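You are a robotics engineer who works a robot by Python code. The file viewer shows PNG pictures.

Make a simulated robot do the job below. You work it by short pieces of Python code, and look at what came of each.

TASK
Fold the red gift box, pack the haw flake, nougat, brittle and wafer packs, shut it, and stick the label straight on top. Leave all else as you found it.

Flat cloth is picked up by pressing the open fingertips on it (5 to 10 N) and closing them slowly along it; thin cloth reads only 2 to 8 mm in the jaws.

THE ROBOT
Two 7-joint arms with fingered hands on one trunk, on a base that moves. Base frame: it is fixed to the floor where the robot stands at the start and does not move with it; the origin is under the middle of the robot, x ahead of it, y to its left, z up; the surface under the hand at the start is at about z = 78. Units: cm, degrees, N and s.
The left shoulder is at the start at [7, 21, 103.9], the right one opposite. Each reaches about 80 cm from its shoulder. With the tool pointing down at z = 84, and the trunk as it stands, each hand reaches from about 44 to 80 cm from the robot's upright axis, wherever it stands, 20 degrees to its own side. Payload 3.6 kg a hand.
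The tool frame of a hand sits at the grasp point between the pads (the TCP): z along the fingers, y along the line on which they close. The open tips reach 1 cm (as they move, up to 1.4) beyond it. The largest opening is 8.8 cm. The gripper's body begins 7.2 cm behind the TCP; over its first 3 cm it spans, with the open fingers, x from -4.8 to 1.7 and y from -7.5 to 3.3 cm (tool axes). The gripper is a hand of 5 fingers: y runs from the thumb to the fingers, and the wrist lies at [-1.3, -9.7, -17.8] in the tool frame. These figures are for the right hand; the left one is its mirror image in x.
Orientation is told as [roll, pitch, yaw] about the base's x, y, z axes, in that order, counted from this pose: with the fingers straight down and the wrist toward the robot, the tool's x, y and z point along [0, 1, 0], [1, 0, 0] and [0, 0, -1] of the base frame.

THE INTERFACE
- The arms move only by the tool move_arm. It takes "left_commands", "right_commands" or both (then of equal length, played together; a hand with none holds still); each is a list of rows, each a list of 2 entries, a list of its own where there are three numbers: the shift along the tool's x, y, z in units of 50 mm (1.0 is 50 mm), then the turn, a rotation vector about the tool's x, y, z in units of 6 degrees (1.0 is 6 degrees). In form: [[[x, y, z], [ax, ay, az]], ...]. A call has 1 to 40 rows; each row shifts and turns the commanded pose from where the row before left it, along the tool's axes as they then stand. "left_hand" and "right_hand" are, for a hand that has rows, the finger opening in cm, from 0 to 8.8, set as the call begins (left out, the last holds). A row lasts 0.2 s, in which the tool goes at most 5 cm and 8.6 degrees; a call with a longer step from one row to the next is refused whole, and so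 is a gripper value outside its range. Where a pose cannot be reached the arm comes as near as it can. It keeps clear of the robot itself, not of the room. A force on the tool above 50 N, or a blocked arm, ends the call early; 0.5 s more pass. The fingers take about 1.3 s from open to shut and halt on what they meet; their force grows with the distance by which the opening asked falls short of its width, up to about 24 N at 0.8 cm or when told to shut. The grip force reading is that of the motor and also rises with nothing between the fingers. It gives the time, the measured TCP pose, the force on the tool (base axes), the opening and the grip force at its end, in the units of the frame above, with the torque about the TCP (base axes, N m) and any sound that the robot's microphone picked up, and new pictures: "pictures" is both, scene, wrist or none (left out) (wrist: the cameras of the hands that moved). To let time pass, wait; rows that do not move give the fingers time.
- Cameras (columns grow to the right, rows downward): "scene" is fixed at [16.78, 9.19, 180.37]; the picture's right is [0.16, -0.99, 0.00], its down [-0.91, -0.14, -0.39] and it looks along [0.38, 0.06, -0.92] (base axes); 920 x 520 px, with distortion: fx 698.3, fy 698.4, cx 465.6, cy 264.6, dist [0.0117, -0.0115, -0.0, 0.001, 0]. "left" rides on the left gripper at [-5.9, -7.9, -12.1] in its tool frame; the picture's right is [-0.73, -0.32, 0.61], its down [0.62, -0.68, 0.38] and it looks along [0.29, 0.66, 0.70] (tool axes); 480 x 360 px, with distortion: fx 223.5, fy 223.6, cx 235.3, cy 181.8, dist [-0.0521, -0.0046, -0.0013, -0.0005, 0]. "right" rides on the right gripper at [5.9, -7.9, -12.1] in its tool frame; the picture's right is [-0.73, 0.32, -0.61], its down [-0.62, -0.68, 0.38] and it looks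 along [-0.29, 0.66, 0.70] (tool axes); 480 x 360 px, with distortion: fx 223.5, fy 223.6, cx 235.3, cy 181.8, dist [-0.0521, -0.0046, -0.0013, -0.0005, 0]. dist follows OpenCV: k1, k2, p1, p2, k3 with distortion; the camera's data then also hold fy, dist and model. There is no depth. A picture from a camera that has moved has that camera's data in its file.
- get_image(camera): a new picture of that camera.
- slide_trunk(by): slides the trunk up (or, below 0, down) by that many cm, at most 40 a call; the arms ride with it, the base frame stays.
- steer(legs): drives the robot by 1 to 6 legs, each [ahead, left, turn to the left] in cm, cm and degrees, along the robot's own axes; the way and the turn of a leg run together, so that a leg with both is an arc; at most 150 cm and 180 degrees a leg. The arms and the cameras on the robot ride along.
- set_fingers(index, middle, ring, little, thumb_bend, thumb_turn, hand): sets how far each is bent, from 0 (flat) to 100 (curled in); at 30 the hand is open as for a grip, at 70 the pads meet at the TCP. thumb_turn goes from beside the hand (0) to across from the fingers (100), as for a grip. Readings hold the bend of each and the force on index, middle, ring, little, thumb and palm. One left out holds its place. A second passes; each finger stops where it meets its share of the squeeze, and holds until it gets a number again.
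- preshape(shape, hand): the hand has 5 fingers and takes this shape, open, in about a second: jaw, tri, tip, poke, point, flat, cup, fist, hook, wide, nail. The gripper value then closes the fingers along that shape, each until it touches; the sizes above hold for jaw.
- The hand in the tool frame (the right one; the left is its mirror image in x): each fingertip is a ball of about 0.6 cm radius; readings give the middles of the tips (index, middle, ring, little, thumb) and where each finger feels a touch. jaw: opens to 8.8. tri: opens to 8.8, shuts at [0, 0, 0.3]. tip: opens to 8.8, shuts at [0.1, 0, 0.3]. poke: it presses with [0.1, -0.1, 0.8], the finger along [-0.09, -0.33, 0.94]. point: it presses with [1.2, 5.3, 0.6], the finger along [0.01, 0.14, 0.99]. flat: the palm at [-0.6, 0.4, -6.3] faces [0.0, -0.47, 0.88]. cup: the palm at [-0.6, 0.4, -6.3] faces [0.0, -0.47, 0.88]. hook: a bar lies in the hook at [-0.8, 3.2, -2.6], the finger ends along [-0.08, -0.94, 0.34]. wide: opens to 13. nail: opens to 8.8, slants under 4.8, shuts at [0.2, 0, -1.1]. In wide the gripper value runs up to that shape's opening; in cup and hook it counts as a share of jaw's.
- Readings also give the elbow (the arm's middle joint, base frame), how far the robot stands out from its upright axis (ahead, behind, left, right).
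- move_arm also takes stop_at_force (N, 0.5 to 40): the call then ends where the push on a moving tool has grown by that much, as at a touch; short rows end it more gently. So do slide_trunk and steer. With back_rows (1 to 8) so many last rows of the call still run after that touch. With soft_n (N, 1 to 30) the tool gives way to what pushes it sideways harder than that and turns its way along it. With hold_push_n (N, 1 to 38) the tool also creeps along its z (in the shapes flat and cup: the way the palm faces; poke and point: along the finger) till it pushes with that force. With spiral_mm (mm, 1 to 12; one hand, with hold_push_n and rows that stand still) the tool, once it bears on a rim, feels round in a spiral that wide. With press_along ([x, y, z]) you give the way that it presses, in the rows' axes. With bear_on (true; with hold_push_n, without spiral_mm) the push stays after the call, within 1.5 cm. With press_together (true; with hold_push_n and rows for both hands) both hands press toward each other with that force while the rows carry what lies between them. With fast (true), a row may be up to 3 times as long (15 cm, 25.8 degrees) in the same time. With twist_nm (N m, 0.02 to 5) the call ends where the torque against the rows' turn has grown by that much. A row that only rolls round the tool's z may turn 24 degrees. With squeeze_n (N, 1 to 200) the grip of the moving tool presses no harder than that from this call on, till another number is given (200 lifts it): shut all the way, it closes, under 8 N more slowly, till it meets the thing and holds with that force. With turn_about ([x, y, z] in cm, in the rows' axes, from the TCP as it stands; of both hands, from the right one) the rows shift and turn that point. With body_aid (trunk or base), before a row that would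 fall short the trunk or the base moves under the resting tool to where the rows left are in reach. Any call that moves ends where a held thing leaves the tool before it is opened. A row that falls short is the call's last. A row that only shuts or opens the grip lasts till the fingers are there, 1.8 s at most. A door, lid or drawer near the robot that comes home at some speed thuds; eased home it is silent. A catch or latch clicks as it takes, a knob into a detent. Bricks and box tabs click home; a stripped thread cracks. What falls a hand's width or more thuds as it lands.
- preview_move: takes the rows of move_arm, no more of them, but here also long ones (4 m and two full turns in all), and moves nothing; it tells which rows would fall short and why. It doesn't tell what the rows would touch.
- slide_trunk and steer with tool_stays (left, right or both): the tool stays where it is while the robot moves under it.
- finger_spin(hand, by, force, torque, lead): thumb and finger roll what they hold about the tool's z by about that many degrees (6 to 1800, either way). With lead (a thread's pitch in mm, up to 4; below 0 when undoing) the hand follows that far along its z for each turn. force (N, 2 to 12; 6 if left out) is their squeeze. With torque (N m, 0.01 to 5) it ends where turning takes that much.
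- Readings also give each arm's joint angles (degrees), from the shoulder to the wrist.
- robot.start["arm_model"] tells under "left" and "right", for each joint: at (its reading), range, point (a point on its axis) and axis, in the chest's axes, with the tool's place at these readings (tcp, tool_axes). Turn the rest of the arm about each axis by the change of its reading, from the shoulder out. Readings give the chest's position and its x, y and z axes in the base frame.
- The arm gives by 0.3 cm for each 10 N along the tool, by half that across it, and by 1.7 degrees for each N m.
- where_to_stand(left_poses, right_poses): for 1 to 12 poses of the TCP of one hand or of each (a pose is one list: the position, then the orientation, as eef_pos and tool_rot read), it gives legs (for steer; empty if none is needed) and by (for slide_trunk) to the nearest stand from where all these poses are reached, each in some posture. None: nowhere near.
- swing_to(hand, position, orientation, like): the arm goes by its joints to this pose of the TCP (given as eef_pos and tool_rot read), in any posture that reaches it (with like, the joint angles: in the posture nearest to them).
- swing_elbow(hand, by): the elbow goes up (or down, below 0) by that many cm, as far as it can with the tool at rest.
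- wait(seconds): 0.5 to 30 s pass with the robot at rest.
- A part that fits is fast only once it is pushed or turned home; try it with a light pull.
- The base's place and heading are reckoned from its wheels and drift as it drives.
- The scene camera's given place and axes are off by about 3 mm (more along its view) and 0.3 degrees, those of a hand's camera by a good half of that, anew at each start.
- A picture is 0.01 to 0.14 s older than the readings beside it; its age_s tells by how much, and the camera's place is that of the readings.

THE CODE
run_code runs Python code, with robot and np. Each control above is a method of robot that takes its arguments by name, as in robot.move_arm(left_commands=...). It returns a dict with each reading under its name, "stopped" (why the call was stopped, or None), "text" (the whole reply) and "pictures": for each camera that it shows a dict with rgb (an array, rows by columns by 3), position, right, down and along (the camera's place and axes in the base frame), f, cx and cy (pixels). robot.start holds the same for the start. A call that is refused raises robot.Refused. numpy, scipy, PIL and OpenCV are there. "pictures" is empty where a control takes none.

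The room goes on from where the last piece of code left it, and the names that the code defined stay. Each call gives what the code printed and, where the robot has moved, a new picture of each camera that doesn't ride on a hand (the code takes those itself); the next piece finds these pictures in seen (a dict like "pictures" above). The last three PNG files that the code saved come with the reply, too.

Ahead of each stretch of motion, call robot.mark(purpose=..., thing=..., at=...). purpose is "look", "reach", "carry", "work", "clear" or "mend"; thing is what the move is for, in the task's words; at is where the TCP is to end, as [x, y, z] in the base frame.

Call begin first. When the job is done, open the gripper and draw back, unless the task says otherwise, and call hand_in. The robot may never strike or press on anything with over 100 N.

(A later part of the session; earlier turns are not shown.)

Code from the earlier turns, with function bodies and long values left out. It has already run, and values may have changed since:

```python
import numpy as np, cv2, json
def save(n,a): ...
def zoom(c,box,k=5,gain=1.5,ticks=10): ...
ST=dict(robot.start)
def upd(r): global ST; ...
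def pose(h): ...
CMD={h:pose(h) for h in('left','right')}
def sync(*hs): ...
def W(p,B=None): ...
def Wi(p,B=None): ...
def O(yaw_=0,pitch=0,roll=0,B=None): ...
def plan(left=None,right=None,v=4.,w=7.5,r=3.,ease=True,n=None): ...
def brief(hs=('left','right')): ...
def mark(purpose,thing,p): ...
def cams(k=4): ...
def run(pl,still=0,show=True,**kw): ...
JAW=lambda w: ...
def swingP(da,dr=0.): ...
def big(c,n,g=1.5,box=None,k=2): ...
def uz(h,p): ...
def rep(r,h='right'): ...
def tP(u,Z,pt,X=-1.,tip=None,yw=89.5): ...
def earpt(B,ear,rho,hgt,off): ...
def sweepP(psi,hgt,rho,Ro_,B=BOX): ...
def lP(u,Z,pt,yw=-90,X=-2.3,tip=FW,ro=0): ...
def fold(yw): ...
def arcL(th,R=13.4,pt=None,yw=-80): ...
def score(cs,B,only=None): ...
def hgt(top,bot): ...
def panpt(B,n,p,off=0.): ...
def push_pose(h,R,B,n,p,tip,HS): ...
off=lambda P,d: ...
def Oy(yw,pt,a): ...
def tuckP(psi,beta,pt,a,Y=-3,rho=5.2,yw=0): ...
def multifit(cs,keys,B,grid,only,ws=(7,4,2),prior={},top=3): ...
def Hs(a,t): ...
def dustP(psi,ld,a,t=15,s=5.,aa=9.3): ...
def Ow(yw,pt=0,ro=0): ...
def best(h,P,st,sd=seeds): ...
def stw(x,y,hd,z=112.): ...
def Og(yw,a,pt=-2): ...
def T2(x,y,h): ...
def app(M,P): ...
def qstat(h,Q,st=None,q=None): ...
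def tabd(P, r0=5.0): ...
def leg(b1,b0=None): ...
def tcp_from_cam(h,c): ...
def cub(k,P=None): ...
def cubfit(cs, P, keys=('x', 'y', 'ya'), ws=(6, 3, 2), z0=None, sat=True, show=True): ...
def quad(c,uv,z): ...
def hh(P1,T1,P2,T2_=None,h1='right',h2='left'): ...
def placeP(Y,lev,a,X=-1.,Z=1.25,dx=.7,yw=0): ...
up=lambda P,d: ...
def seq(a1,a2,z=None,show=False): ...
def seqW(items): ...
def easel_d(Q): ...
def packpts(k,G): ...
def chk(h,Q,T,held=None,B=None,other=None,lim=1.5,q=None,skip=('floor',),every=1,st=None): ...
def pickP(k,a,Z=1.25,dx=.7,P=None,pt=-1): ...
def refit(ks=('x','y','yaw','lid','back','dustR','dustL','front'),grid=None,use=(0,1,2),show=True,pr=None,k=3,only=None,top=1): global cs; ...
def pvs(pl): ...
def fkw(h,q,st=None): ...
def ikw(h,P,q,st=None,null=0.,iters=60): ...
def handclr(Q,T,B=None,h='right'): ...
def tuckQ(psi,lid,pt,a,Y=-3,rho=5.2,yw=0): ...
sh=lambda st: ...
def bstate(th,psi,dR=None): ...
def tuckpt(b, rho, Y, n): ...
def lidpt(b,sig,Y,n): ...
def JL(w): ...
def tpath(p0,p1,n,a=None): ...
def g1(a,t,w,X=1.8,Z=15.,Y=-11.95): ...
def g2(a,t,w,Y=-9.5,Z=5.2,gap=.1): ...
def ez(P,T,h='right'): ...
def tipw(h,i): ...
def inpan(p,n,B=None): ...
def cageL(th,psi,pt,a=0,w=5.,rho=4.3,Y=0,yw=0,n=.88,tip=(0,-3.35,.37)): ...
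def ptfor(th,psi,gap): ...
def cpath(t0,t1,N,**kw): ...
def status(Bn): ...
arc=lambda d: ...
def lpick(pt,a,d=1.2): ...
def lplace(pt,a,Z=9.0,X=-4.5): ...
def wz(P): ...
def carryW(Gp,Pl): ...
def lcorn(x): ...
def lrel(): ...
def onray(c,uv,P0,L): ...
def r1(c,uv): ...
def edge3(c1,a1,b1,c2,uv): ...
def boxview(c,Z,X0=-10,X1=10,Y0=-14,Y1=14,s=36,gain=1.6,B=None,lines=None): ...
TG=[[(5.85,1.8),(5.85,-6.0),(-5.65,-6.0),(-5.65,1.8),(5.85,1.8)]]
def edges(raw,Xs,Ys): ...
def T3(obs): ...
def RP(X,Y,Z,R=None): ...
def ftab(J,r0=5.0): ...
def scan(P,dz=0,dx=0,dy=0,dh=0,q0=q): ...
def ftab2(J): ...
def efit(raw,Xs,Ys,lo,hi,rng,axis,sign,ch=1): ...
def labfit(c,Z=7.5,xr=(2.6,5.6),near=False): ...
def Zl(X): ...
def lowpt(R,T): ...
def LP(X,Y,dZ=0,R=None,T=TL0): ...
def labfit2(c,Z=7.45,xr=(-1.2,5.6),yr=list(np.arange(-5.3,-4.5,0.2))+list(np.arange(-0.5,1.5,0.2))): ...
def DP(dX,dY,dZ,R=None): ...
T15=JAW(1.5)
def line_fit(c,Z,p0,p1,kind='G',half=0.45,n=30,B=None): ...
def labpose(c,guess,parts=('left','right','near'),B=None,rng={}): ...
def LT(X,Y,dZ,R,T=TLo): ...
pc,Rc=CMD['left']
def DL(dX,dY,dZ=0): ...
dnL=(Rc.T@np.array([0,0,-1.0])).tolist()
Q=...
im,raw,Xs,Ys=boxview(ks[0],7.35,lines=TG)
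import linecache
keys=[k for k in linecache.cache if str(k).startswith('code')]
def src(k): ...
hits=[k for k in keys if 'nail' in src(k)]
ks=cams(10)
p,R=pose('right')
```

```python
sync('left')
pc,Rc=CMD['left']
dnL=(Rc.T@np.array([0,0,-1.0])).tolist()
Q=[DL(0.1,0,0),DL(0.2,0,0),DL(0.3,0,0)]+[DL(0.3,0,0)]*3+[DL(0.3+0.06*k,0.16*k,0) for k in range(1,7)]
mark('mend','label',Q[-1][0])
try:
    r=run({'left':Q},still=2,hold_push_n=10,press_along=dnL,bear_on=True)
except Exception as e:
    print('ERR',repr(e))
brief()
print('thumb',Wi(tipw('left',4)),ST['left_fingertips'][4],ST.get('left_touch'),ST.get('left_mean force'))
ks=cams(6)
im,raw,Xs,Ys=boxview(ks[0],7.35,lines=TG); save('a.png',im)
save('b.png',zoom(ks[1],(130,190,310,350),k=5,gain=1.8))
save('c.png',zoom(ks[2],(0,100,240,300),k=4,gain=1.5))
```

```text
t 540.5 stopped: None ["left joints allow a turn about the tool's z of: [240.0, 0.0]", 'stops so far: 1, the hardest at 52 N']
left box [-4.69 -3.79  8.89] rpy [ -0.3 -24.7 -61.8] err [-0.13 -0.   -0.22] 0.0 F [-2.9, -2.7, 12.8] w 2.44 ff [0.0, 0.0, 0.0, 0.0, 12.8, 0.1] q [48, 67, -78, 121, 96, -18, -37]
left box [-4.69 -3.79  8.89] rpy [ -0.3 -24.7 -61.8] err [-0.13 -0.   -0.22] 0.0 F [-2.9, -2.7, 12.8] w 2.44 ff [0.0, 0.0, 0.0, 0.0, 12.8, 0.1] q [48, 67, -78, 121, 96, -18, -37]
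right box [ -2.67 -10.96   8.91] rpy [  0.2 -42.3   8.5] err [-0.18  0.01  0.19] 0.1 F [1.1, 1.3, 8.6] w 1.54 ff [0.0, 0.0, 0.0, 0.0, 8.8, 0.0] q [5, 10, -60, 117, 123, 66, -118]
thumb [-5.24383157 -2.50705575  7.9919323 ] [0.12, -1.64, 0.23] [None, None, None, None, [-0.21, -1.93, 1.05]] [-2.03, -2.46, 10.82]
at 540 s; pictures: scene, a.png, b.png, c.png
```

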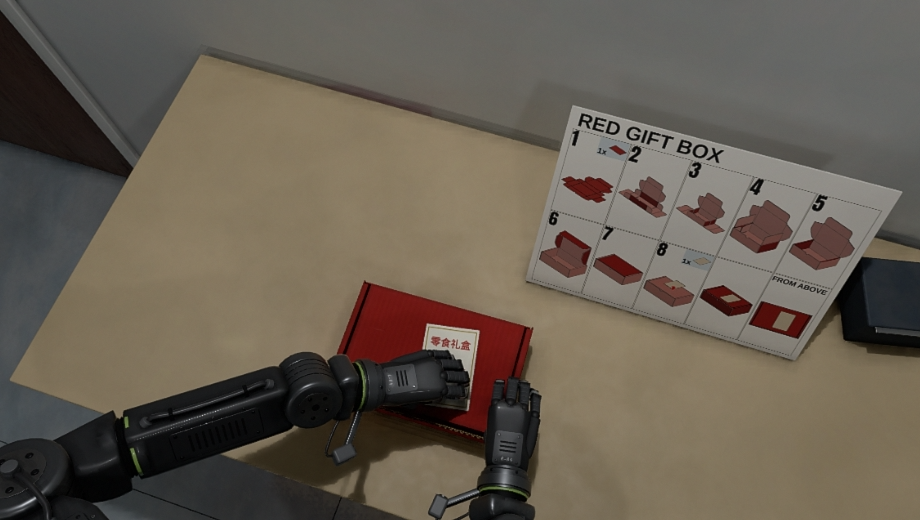

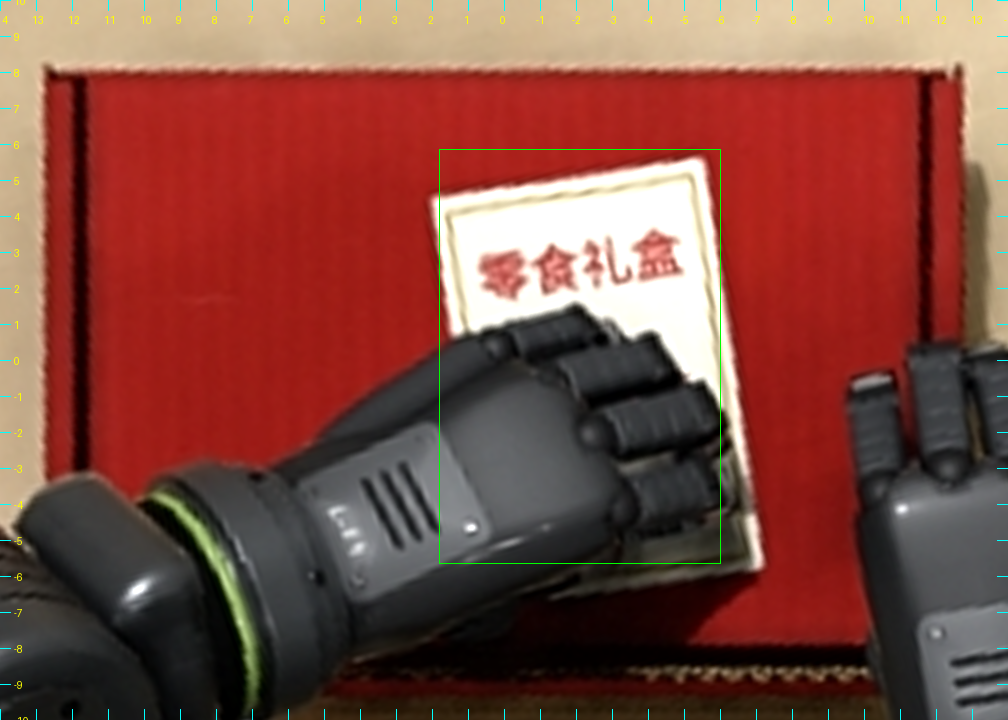

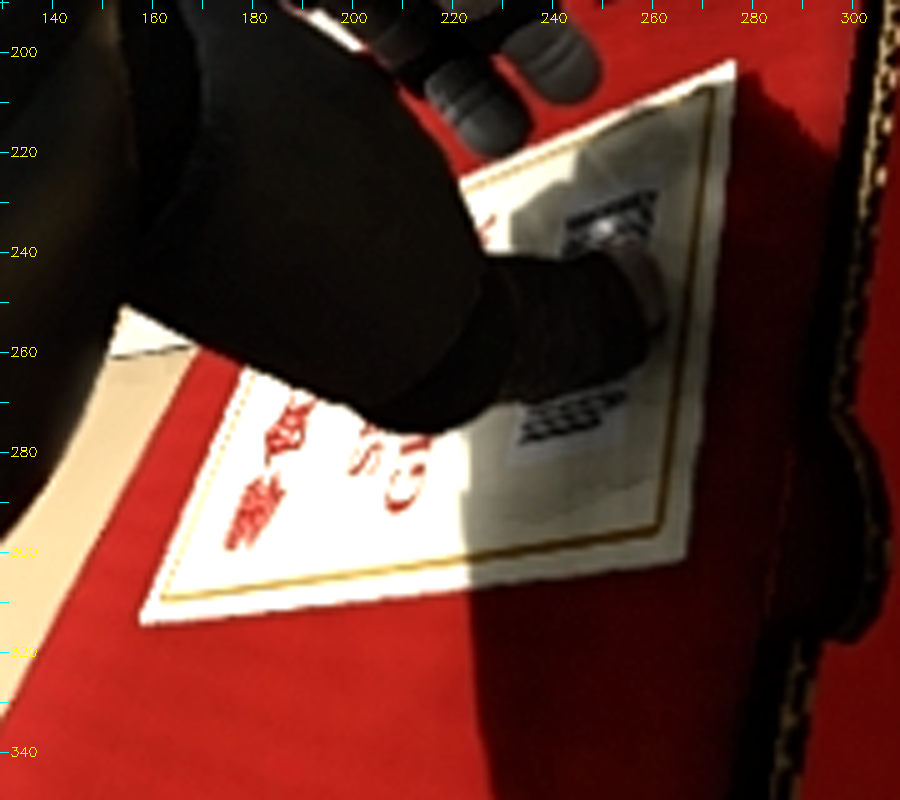

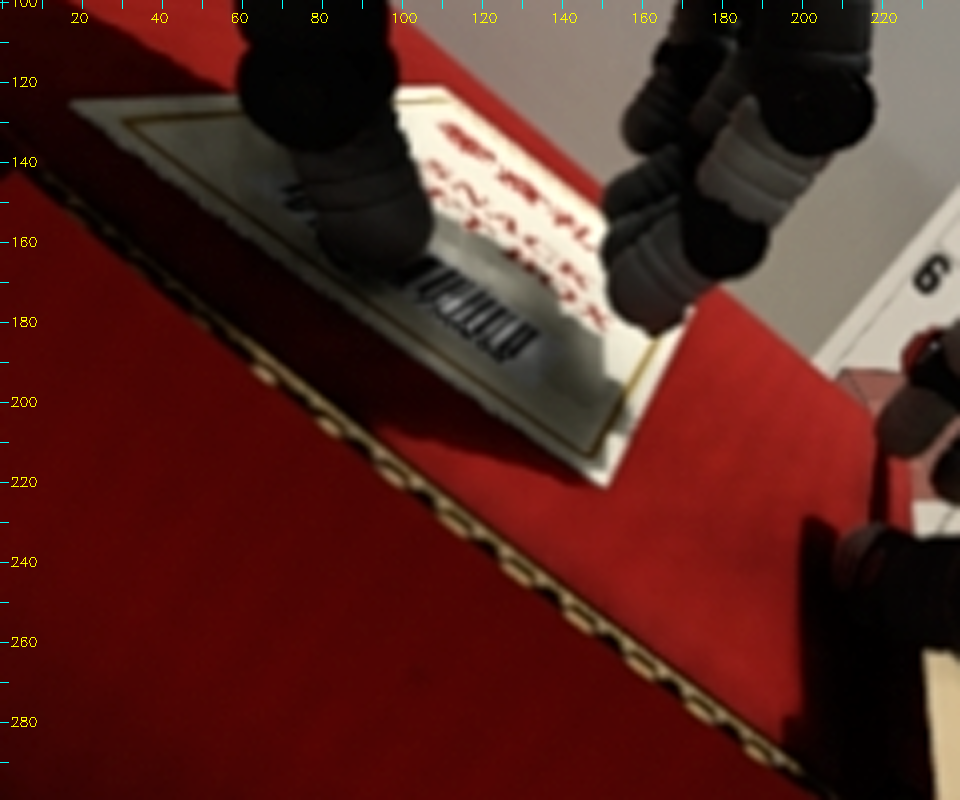

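```python
sync('left')
Rf_=O(-75,-8)
P1=(W([-5.0,-1.5,11.0]),O(-65,-22)); P2=(W([-6.0,5.5,10.5]),Rf_)
pl=plan(left=[up(CMD['left'],1.2),P1,P2],v=2.5,w=5,r=1.5)
print(pvs(pl),len(pl['left']))
print(qstat('left',pl['left']+[(W([-6.0,5.5,6.5]),Rf_),(W([-6.0,7.5,6.5]),Rf_)]))
mark('mend','label',P2[0])
try:
    r=run(pl)
    r=upd(robot.preshape(shape='flat',hand='left'))
except Exception as e:
    print('ERR',repr(e))
brief()
print(ST['left_fingertips'],ST['left_bend'])
print([np.round(Wi(tipw('left',i)),2).tolist() for i in range(5)])
ks=cams(6)
save('a.png',zoom(ks[0],(300,270,560,470),k=4,gain=1.5))
save('b.png',np.clip(np.asarray(ks[1]['rgb']).astype(float)*1.3,0,255).astype(np.uint8).repeat(2,0).repeat(2,1))
save('c.png',zoom(ks[2],(0,20,240,260),k=4,gain=1.5))
```

```text
every row is in reach 7
{'minm': 23, 'maxe': np.float64(0.0), 'maxdq': 7, 'end': [34, 70, -53, 109, 107, -51, -61], 'elbz': 107}
t 542.5 stopped: None ["left joints allow a turn about the tool's z of: [150.0, -100.0]", 'stops so far: 1, the hardest at 52 N']
left box [-5.93  5.54 10.04] rpy [  0.1  -7.9 -75.2] err [ 0.07  0.03 -0.46] 0.2 F [0.0, 0.3, -0.5] w 2.62 ff [0.0, 0.0, 0.1, 0.1, 0.1, 0.0] q [54, 72, -71, 115, 109, -48, -54]
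left box [-5.93  5.53 10.03] rpy [  0.1  -7.9 -75.2] err [ 0.07  0.02 -0.47] 0.2 F [-0.1, -0.5, 0.4] w 8.07 ff [0.0, 0.0, 0.0, 0.1, 0.0, 0.0] q [54, 72, -71, 115, 109, -48, -54]
right box [ -2.6  -10.87   9.03] rpy [  0.1 -42.2   8.5] err [-0.1   0.09  0.31] 0.3 F [-1.7, -0.9, 9.1] w 1.63 ff [0.0, 0.1, 0.0, 0.0, 9.8, 0.0] q [5, 10, -60, 117, 123, 66, -118]
[[-0.96, 7.68, -1.64], [0.85, 8.8, -1.4], [2.65, 7.61, -1.58], [4.53, 5.85, -2.53], [-3.94, 4.46, -3.63]] [4.0, 1.0, 5.0, 12.0, 34.0, 19.0]
[[-4.97, -1.86, 12.71], [-2.93, -2.5, 12.62], [-1.5, -0.87, 12.64], [-0.16, 1.42, 13.34], [-8.74, 0.73, 14.23]]
at 543 s; pictures: scene, a.png, b.png, c.png
```

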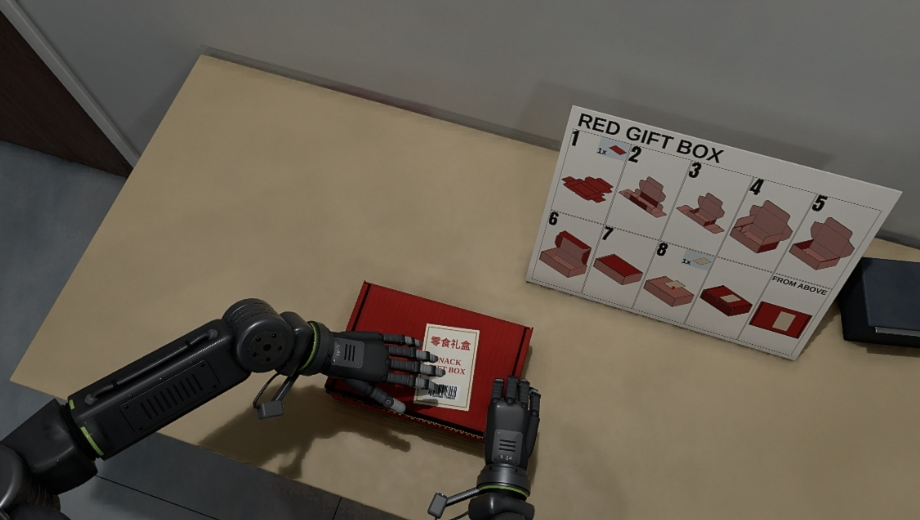

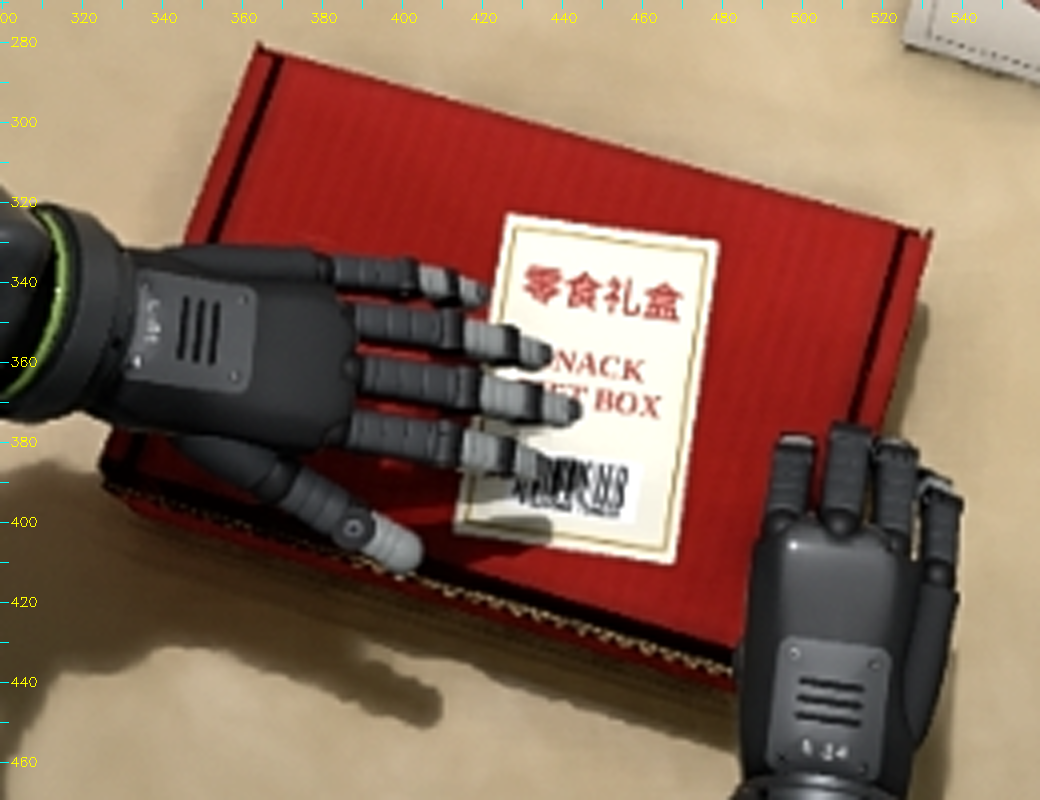

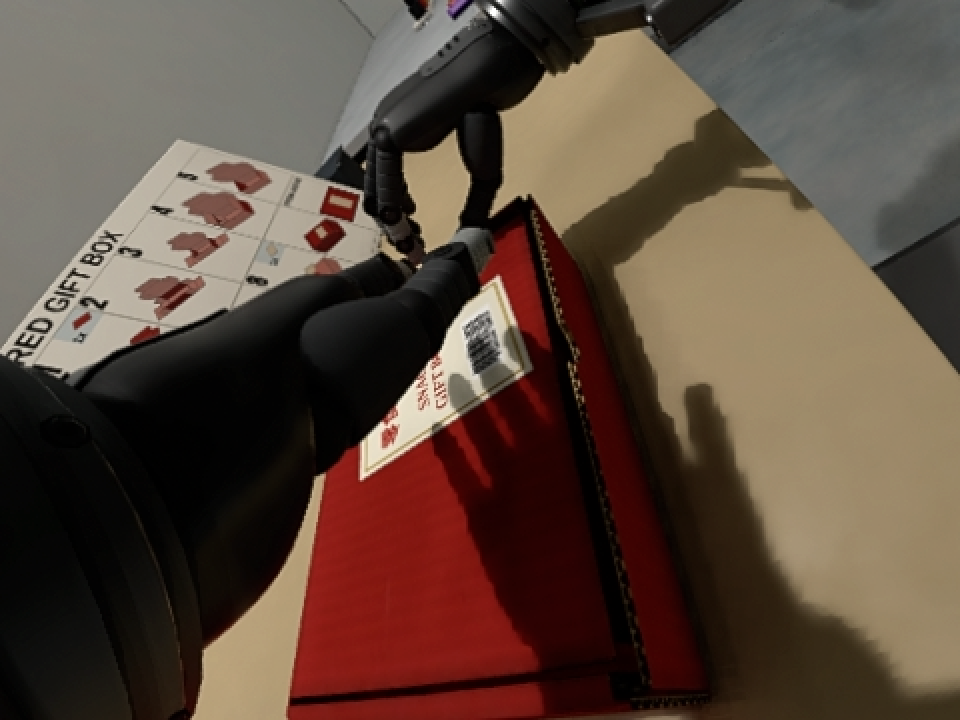

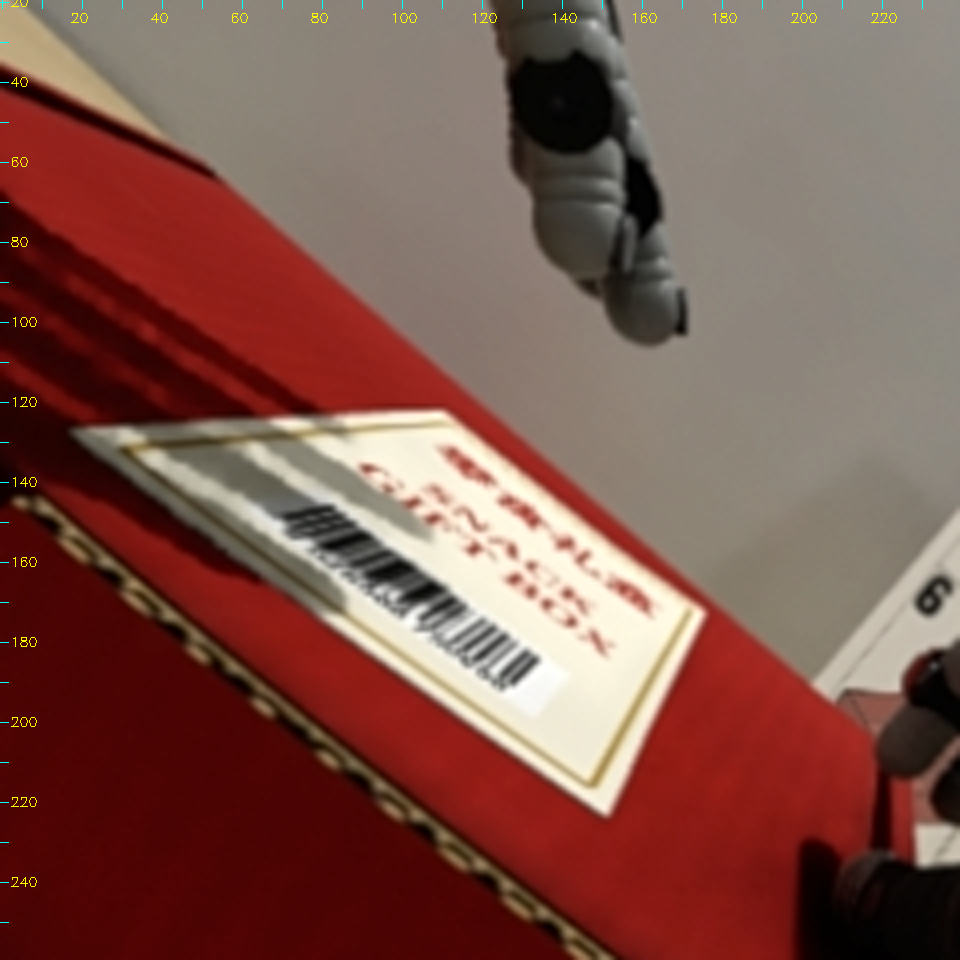

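```python
sync('left')
TF=np.array(ST['left_fingertips'])
RA=O(-75,5)
def FP(X,Y,dZ,R=RA,i=1): return (W([X,Y,Zl(X)+0.65+dZ])-R@TF[i],R)
print(np.round((TF@RA.T)[:,2]-(RA@TF[1])[2],2))
pl=plan(left=[FP(-4.6,-3.6,2.0),FP(-5.1,-3.95,0.5)],v=1.3,w=4,r=1)
print(pvs(pl),len(pl['left']),qstat('left',pl['left']+[FP(-4.5,-2.5,0)]))
mark('mend','label',FP(-4.8,-3.2,0)[0])
try:
    r=run(pl,show=False)
    print(np.round(Wi(tipw('left',1)),2))
    pc,Rc=CMD['left']; dnL=(Rc.T@np.array([0,0,-1.0])).tolist()
    Q=[DL(0,0,-0.1),DL(0,0,-0.15)]+[DL(0,0,-0.15)]*5+[DL(0.06*k,0.15*k,-0.15) for k in range(1,7)]
    r=run({'left':Q},still=2,hold_push_n=8,press_along=dnL,bear_on=True)
except Exception as e:
    print('ERR',repr(e))
brief(['right'])
print('mid',Wi(tipw('left',1)),ST['left_fingertips'][1],ST['left_bend'],ST.get('left_touch'),ST.get('left_mean force'))
ks=cams(6)
im,raw,Xs,Ys=boxview(ks[0],7.35,lines=TG); save('a.png',im)
save('c.png',zoom(ks[2],(0,60,240,260),k=4,gain=1.5))
```

```text
[0.34 0.   0.28 1.38 2.6 ]
every row is in reach 7 {'minm': 23, 'maxe': np.float64(0.0), 'maxdq': 5, 'end': [58, 70, -78, 118, 91, -52, -38], 'elbz': 110}
[-4.99 -4.31  8.7 ]
t 549.1 stopped: None ["left joints allow a turn about the tool's z of: [170.0, -80.0]", 'stops so far: 1, the hardest at 52 N']
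left box [-7.82  5.19  6.16] rpy [  0.4   3.6 -75.4] err [ 0.02 -0.13 -1.4 ] 1.5 F [-1.8, -0.6, 7.9] w 0.01 ff [0.7, 5.8, 2.1, 0.1, 0.0, 0.0] q [54, 69, -76, 118, 90, -51, -39]
right box [ -2.69 -10.95   9.02] rpy [  0.2 -42.2   8.4] err [-0.2   0.02  0.3 ] 0.3 F [1.0, 1.0, 7.8] w 1.56 ff [0.0, 0.1, 0.0, 0.0, 8.6, 0.1] q [5, 10, -60, 117, 123, 66, -118]
mid [-4.63557179 -3.58432465  7.56189042] [0.88, 9.19, -1.98] [0.0, 0.0, 0.0, 0.0, 70.0, 0.0] [[-1.0, 8.07, -1.43], [0.79, 9.29, -1.7], [2.78, 8.34, -1.54], None, None] [-1.28, -1.0, 7.27]
at 549 s; pictures: scene, a.png, c.png
```

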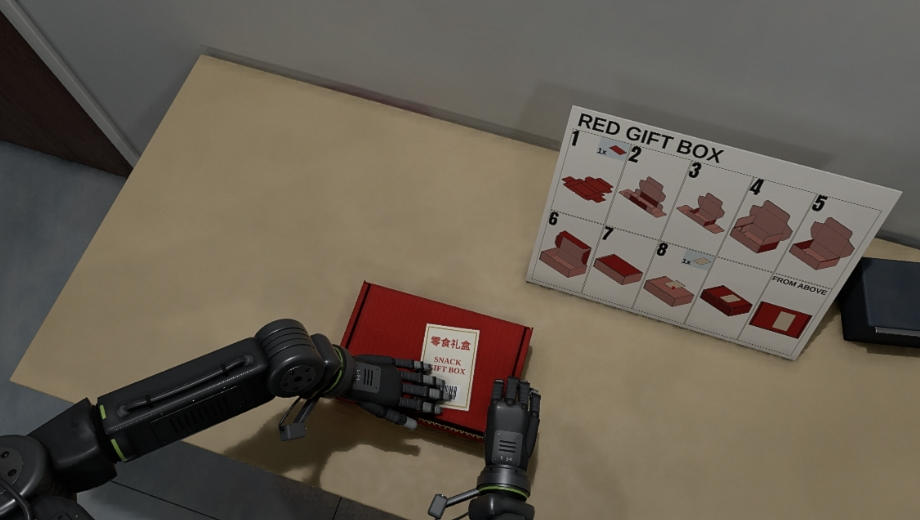

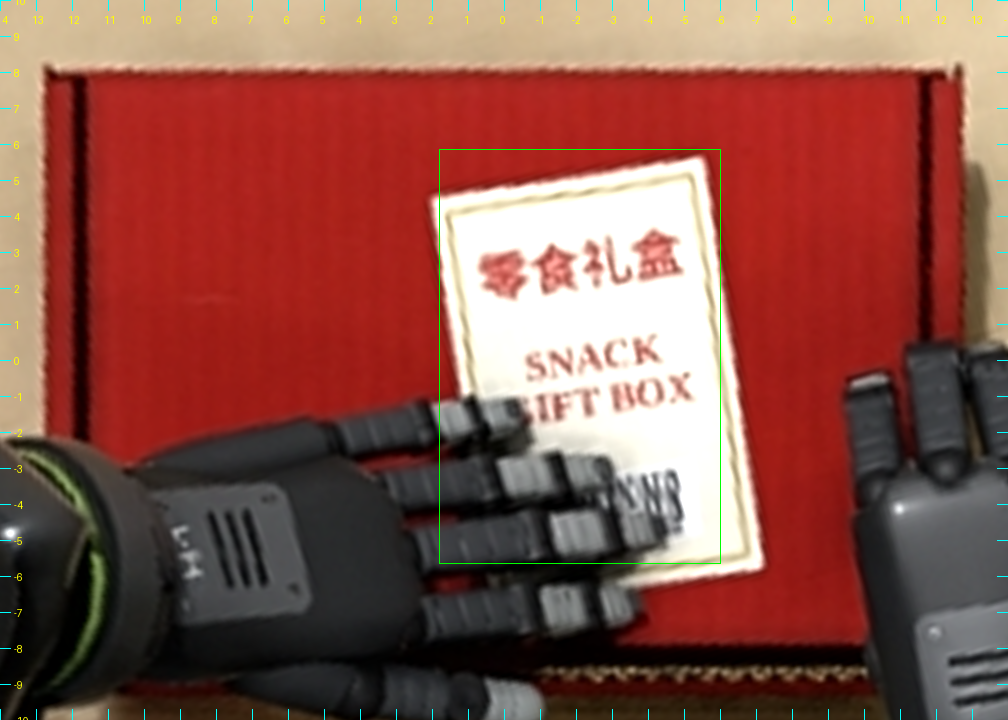

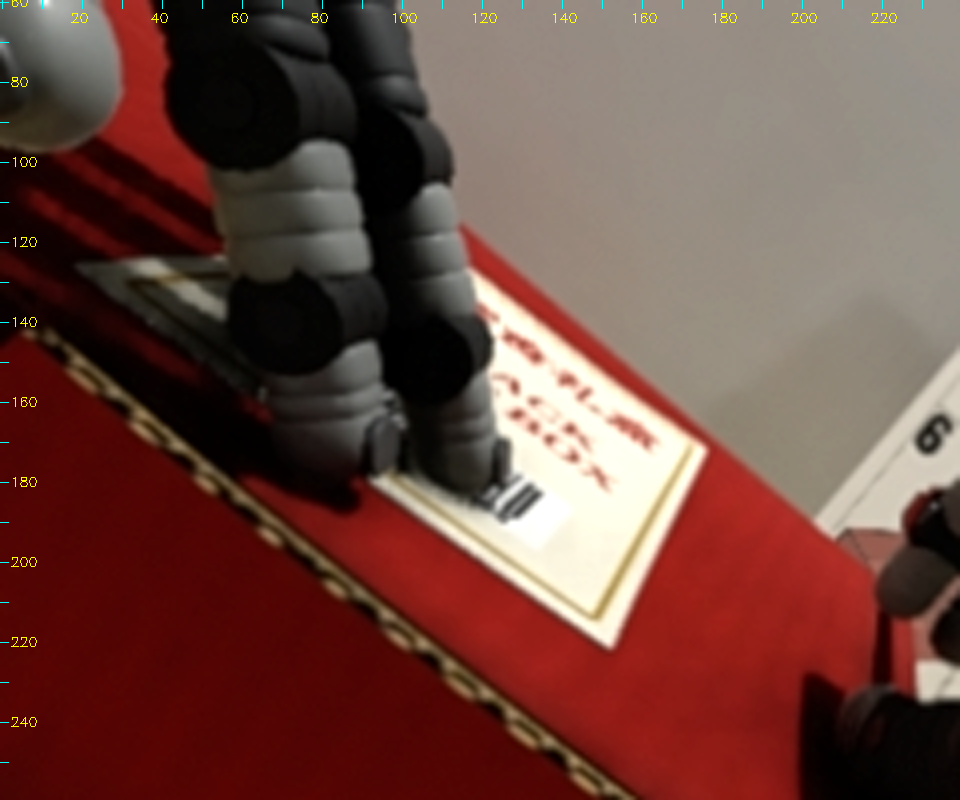

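```python
sync('left')
pc,Rc=CMD['left']; dnL=(Rc.T@np.array([0,0,-1.0])).tolist()
Q=[DL(0.08*k,0.25*k,0) for k in range(1,5)]
mark('mend','label',Q[-1][0])
try:
    r=run({'left':Q},hold_push_n=8,press_along=dnL,bear_on=True,stop_at_force=6)
except Exception as e:
    print('ERR',repr(e))
brief(['right'])
print('mid',Wi(tipw('left',1)),ST['left_fingertips'][1],ST['left_bend'],ST.get('left_touch'),ST['left_torque'])
ks=cams(6)
im,raw,Xs,Ys=boxview(ks[0],7.35,lines=TG); save('a.png',im)
save('c.png',zoom(ks[2],(0,60,240,260),k=4,gain=1.5))
```

```text
t 550.6 stopped: None ["left joints allow a turn about the tool's z of: [170.0, -80.0]", 'stops so far: 1, the hardest at 52 N']
left box [-7.49  6.    6.35] rpy [  0.5   3.4 -75.6] err [-0.01 -0.19  0.19] 0.3 F [-1.2, -3.7, 8.5] w 8.05 ff [0.1, 8.6, 0.5, 0.1, 0.0, 0.0] q [54, 70, -75, 117, 92, -51, -42]
right box [ -2.68 -10.99   9.06] rpy [  0.3 -42.2   8.4] err [-0.19 -0.02  0.34] 0.3 F [-0.1, 1.3, 9.0] w 1.53 ff [0.1, 0.0, 0.1, 0.0, 9.6, 0.1] q [5, 10, -60, 117, 123, 66, -118]
mid [-4.35270921 -2.54996278  7.67945064] [0.92, 8.97, -1.86] [1.0, 0.0, 1.0, 0.0, 70.0, 0.0] [None, [0.95, 9.17, -1.5], [2.85, 8.14, -1.49], None, None] [-0.74, -0.22, -0.21]
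at 551 s; pictures: scene, a.png, c.png
```

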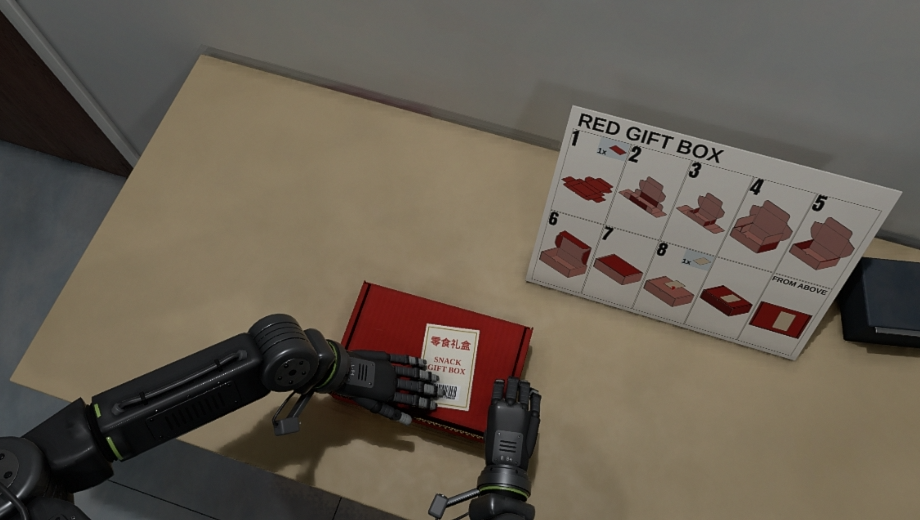

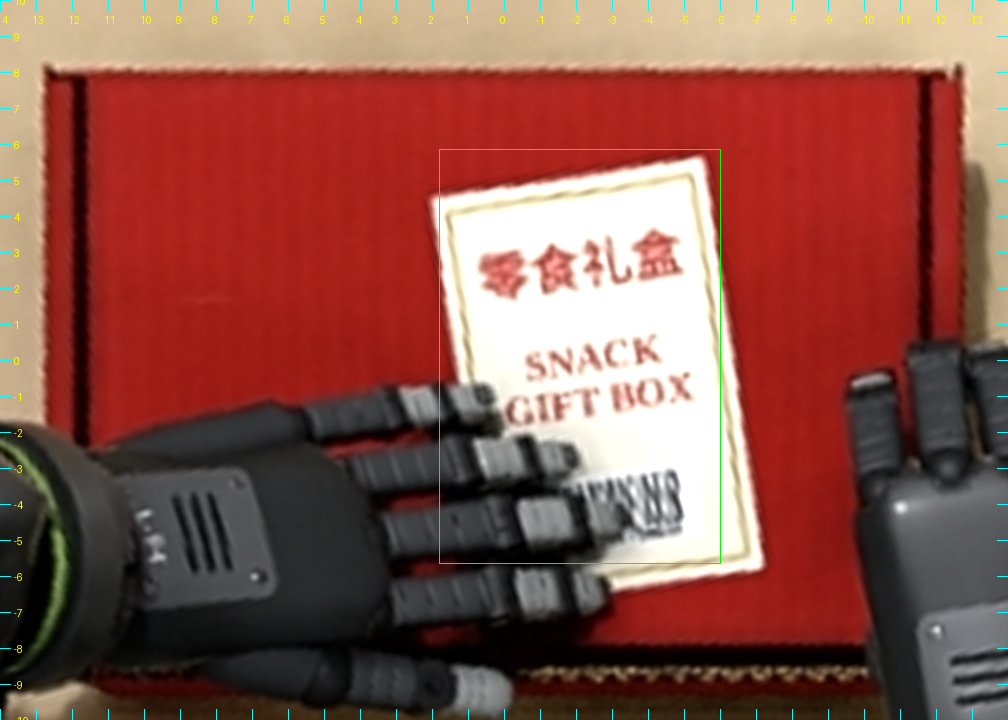

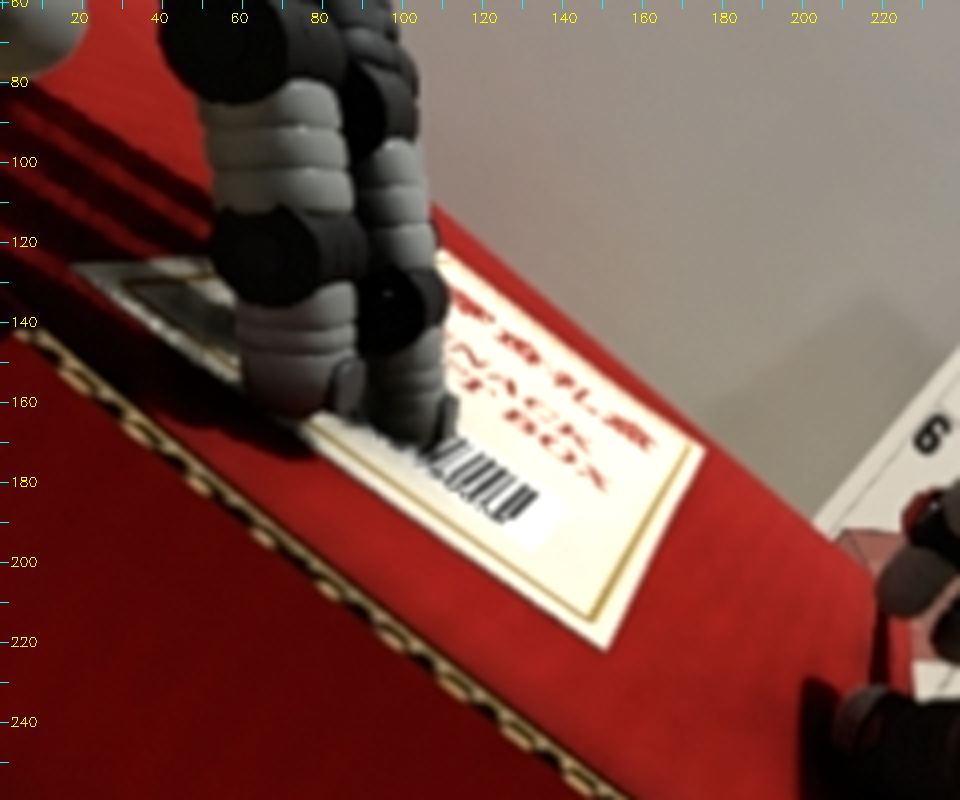

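```python
sync('left')
RN=O(-81.7,0)
Pa=(W([-6.2,3.6,10.2]),RN); Pb=(W([-5.25,-0.8,8.2]),RN)
pl=plan(left=[up(CMD['left'],2.2),Pa],v=2.0,w=5,r=1.5)
print(pvs(pl),len(pl['left']),qstat('left',pl['left']+[Pb,(W([-5.1,-2,7]),RN)]))
print(hh(CMD['right'],T15,(W([-5.1,-2,7]),RN),JAW(4)*np.array([-1,1,1])))
mark('mend','label',Pb[0])
try:
    r=run(pl,show=False)
    r=upd(robot.preshape(shape='nail',hand='left'))
    print(ST['left_fingertips'])
    pl=plan(left=[(W([-5.5,0.6,9.6]),RN),Pb],v=1.3,w=5,r=1.5,n=7)
    print(pvs(pl))
    r=run(pl,left_hand=4.0)
except Exception as e:
    print('ERR',repr(e))
brief(['right'])
print(ST['left_fingertips'],ST['left_bend'])
print([np.round(Wi(tipw('left',i)),2).tolist() for i in range(5)])
ks=cams(6)
im,raw,Xs,Ys=boxview(ks[0],7.35,lines=TG); save('a.png',im)
save('b.png',zoom(ks[1],(160,130,340,330),k=5,gain=1.8))
save('c.png',zoom(ks[2],(0,20,240,240),k=4,gain=1.8))
```

```text
every row is in reach 5 {'minm': 26, 'maxe': np.float64(0.0), 'maxdq': 8, 'end': [61, 57, -81, 113, 92, -51, -39], 'elbz': 108}
(4.0, 'index', 'middle')
[[0.03, 4.98, 0.12], [0.78, -0.37, -3.51], [2.11, -0.57, -4.02], [3.05, -0.7, -4.69], [-0.84, -4.27, 0.33]]
every row is in reach
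t 555.0 stopped: None ["left joints allow a turn about the tool's z of: [160.0, -80.0]", 'stops so far: 1, the hardest at 52 N']
left box [-5.28 -0.65  7.57] rpy [ -0.4   1.5 -81.2] err [-0.01  0.15 -0.63] 1.6 F [0.0, -0.3, -0.3] w 4.1 ff [0.0, 0.0, 0.0, 0.1, 0.0, 0.0] q [57, 58, -74, 114, 91, -56, -38]
right box [ -2.53 -10.96   9.  ] rpy [  0.2 -42.1   8.6] err [-0.04 -0.01  0.28] 0.3 F [-0.8, -0.7, 8.1] w 1.59 ff [0.1, 0.0, 0.0, 0.0, 8.9, 0.0] q [5, 10, -60, 118, 123, 66, -118]
[[-0.13, 2.61, -1.08], [0.77, -0.27, -3.94], [2.09, -0.55, -4.57], [3.06, -0.67, -5.19], [-0.02, -2.73, -1.15]] [59.0, 93.0, 95.0, 96.0, 38.0, 100.0]
[[-5.0, -3.28, 8.58], [-4.52, -0.37, 11.51], [-3.25, 0.1, 12.13], [-2.31, 0.35, 12.75], [-5.71, 2.01, 8.79]]
at 555 s; pictures: scene, a.png, b.png, c.png
```

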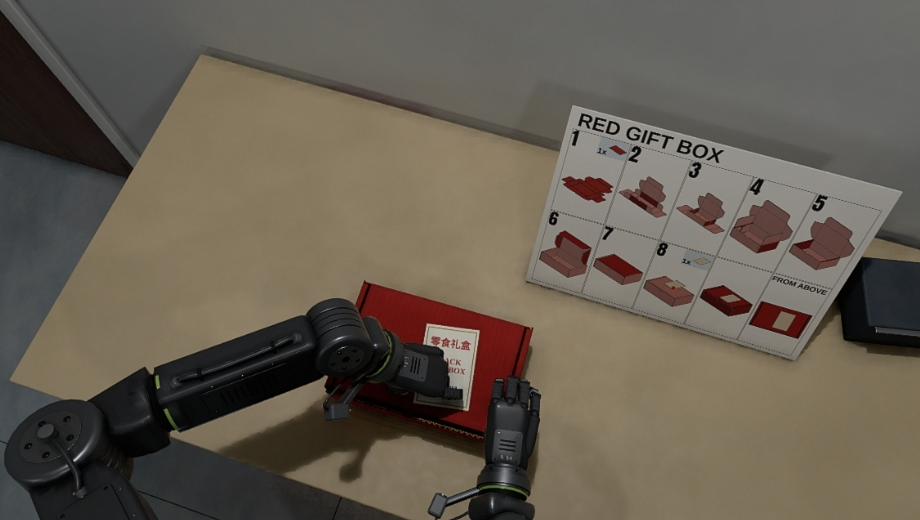

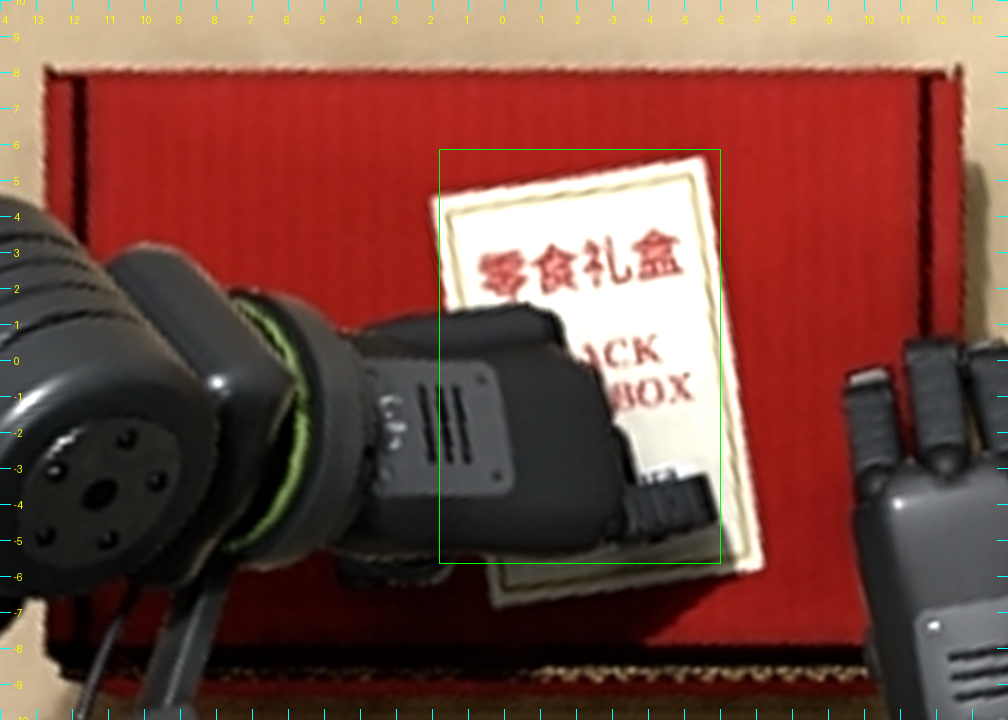

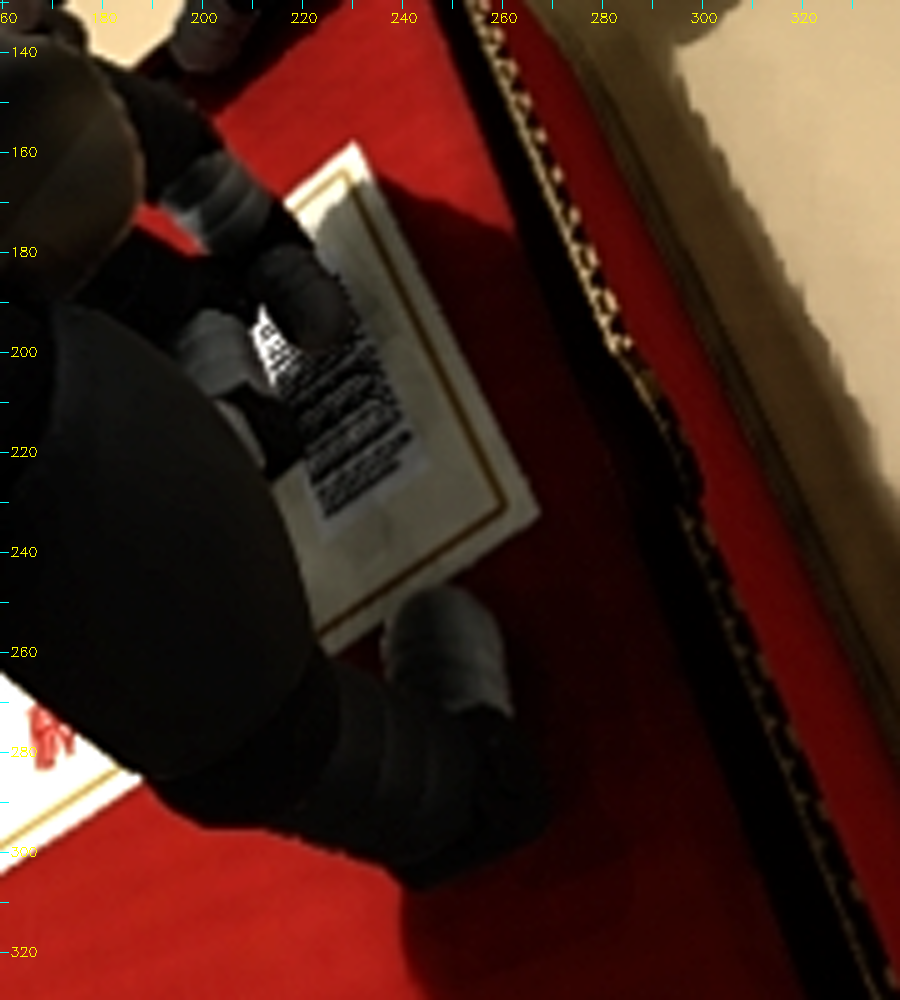

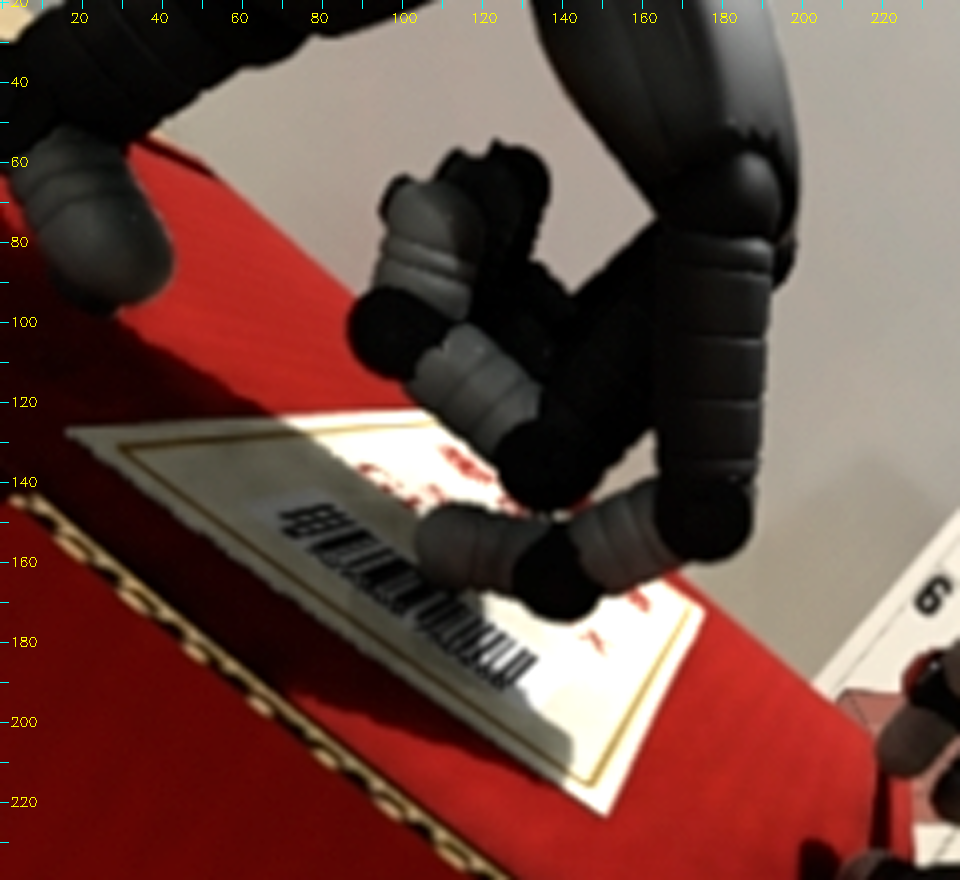

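```python
sync('left')
RN2=O(-81.7,-0.7)
Pn=(W([-5.25,-0.75,7.05]),RN2)
pl=plan(left=[Pn],n=3,ease=False)
dnL=(RN2.T@np.array([0,0,-1.0])).tolist()
mark('mend','label',Pn[0])
try:
    r=run(pl,still=6,hold_push_n=4,bear_on=True)
except Exception as e:
    print('ERR',repr(e))
print(ST['left_fingertips'],ST['left_bend'],ST.get('left_touch'),ST.get('left_mean force'))
print([np.round(Wi(tipw('left',i)),2).tolist() for i in (0,4)])
p,R=pose('left'); print([None if t is None else np.round(Wi(p+R@np.array(t)),2).tolist() for t in ST['left_touch']])
ks=cams(8)
save('b.png',zoom(ks[1],(200,170,300,320),k=7,gain=2.5))
save('c.png',zoom(ks[2],(0,50,170,200),k=6,gain=2.5))
```

```text
t 557.2 stopped: None ["left joints allow a turn about the tool's z of: [160.0, -80.0]", 'stops so far: 1, the hardest at 52 N']
left box [-5.17 -0.62  6.78] rpy [ -0.1  -0.8 -81.6] err [ 0.1   0.12 -0.27] 0.1 F [-1.9, -0.7, 3.8] w 4.03 ff [3.7, 0.0, 0.0, 0.0, 0.0, 0.0] q [55, 58, -74, 113, 92, -53, -42]
[[-0.13, 2.61, -1.08], [0.77, -0.27, -3.94], [2.09, -0.55, -4.57], [3.06, -0.67, -5.19], [-0.02, -2.73, -1.24]] [60.0, 93.0, 95.0, 96.0, 39.0, 100.0] [[-0.4, 2.35, -0.43], None, None, None, None] [-0.83, 0.0, 4.01]
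[[-4.92, -3.2, 7.89], [-5.58, 2.1, 7.98]]
[[-5.22, -2.99, 7.24], None, None, None, None]
at 557 s; pictures: scene, b.png, c.png
```

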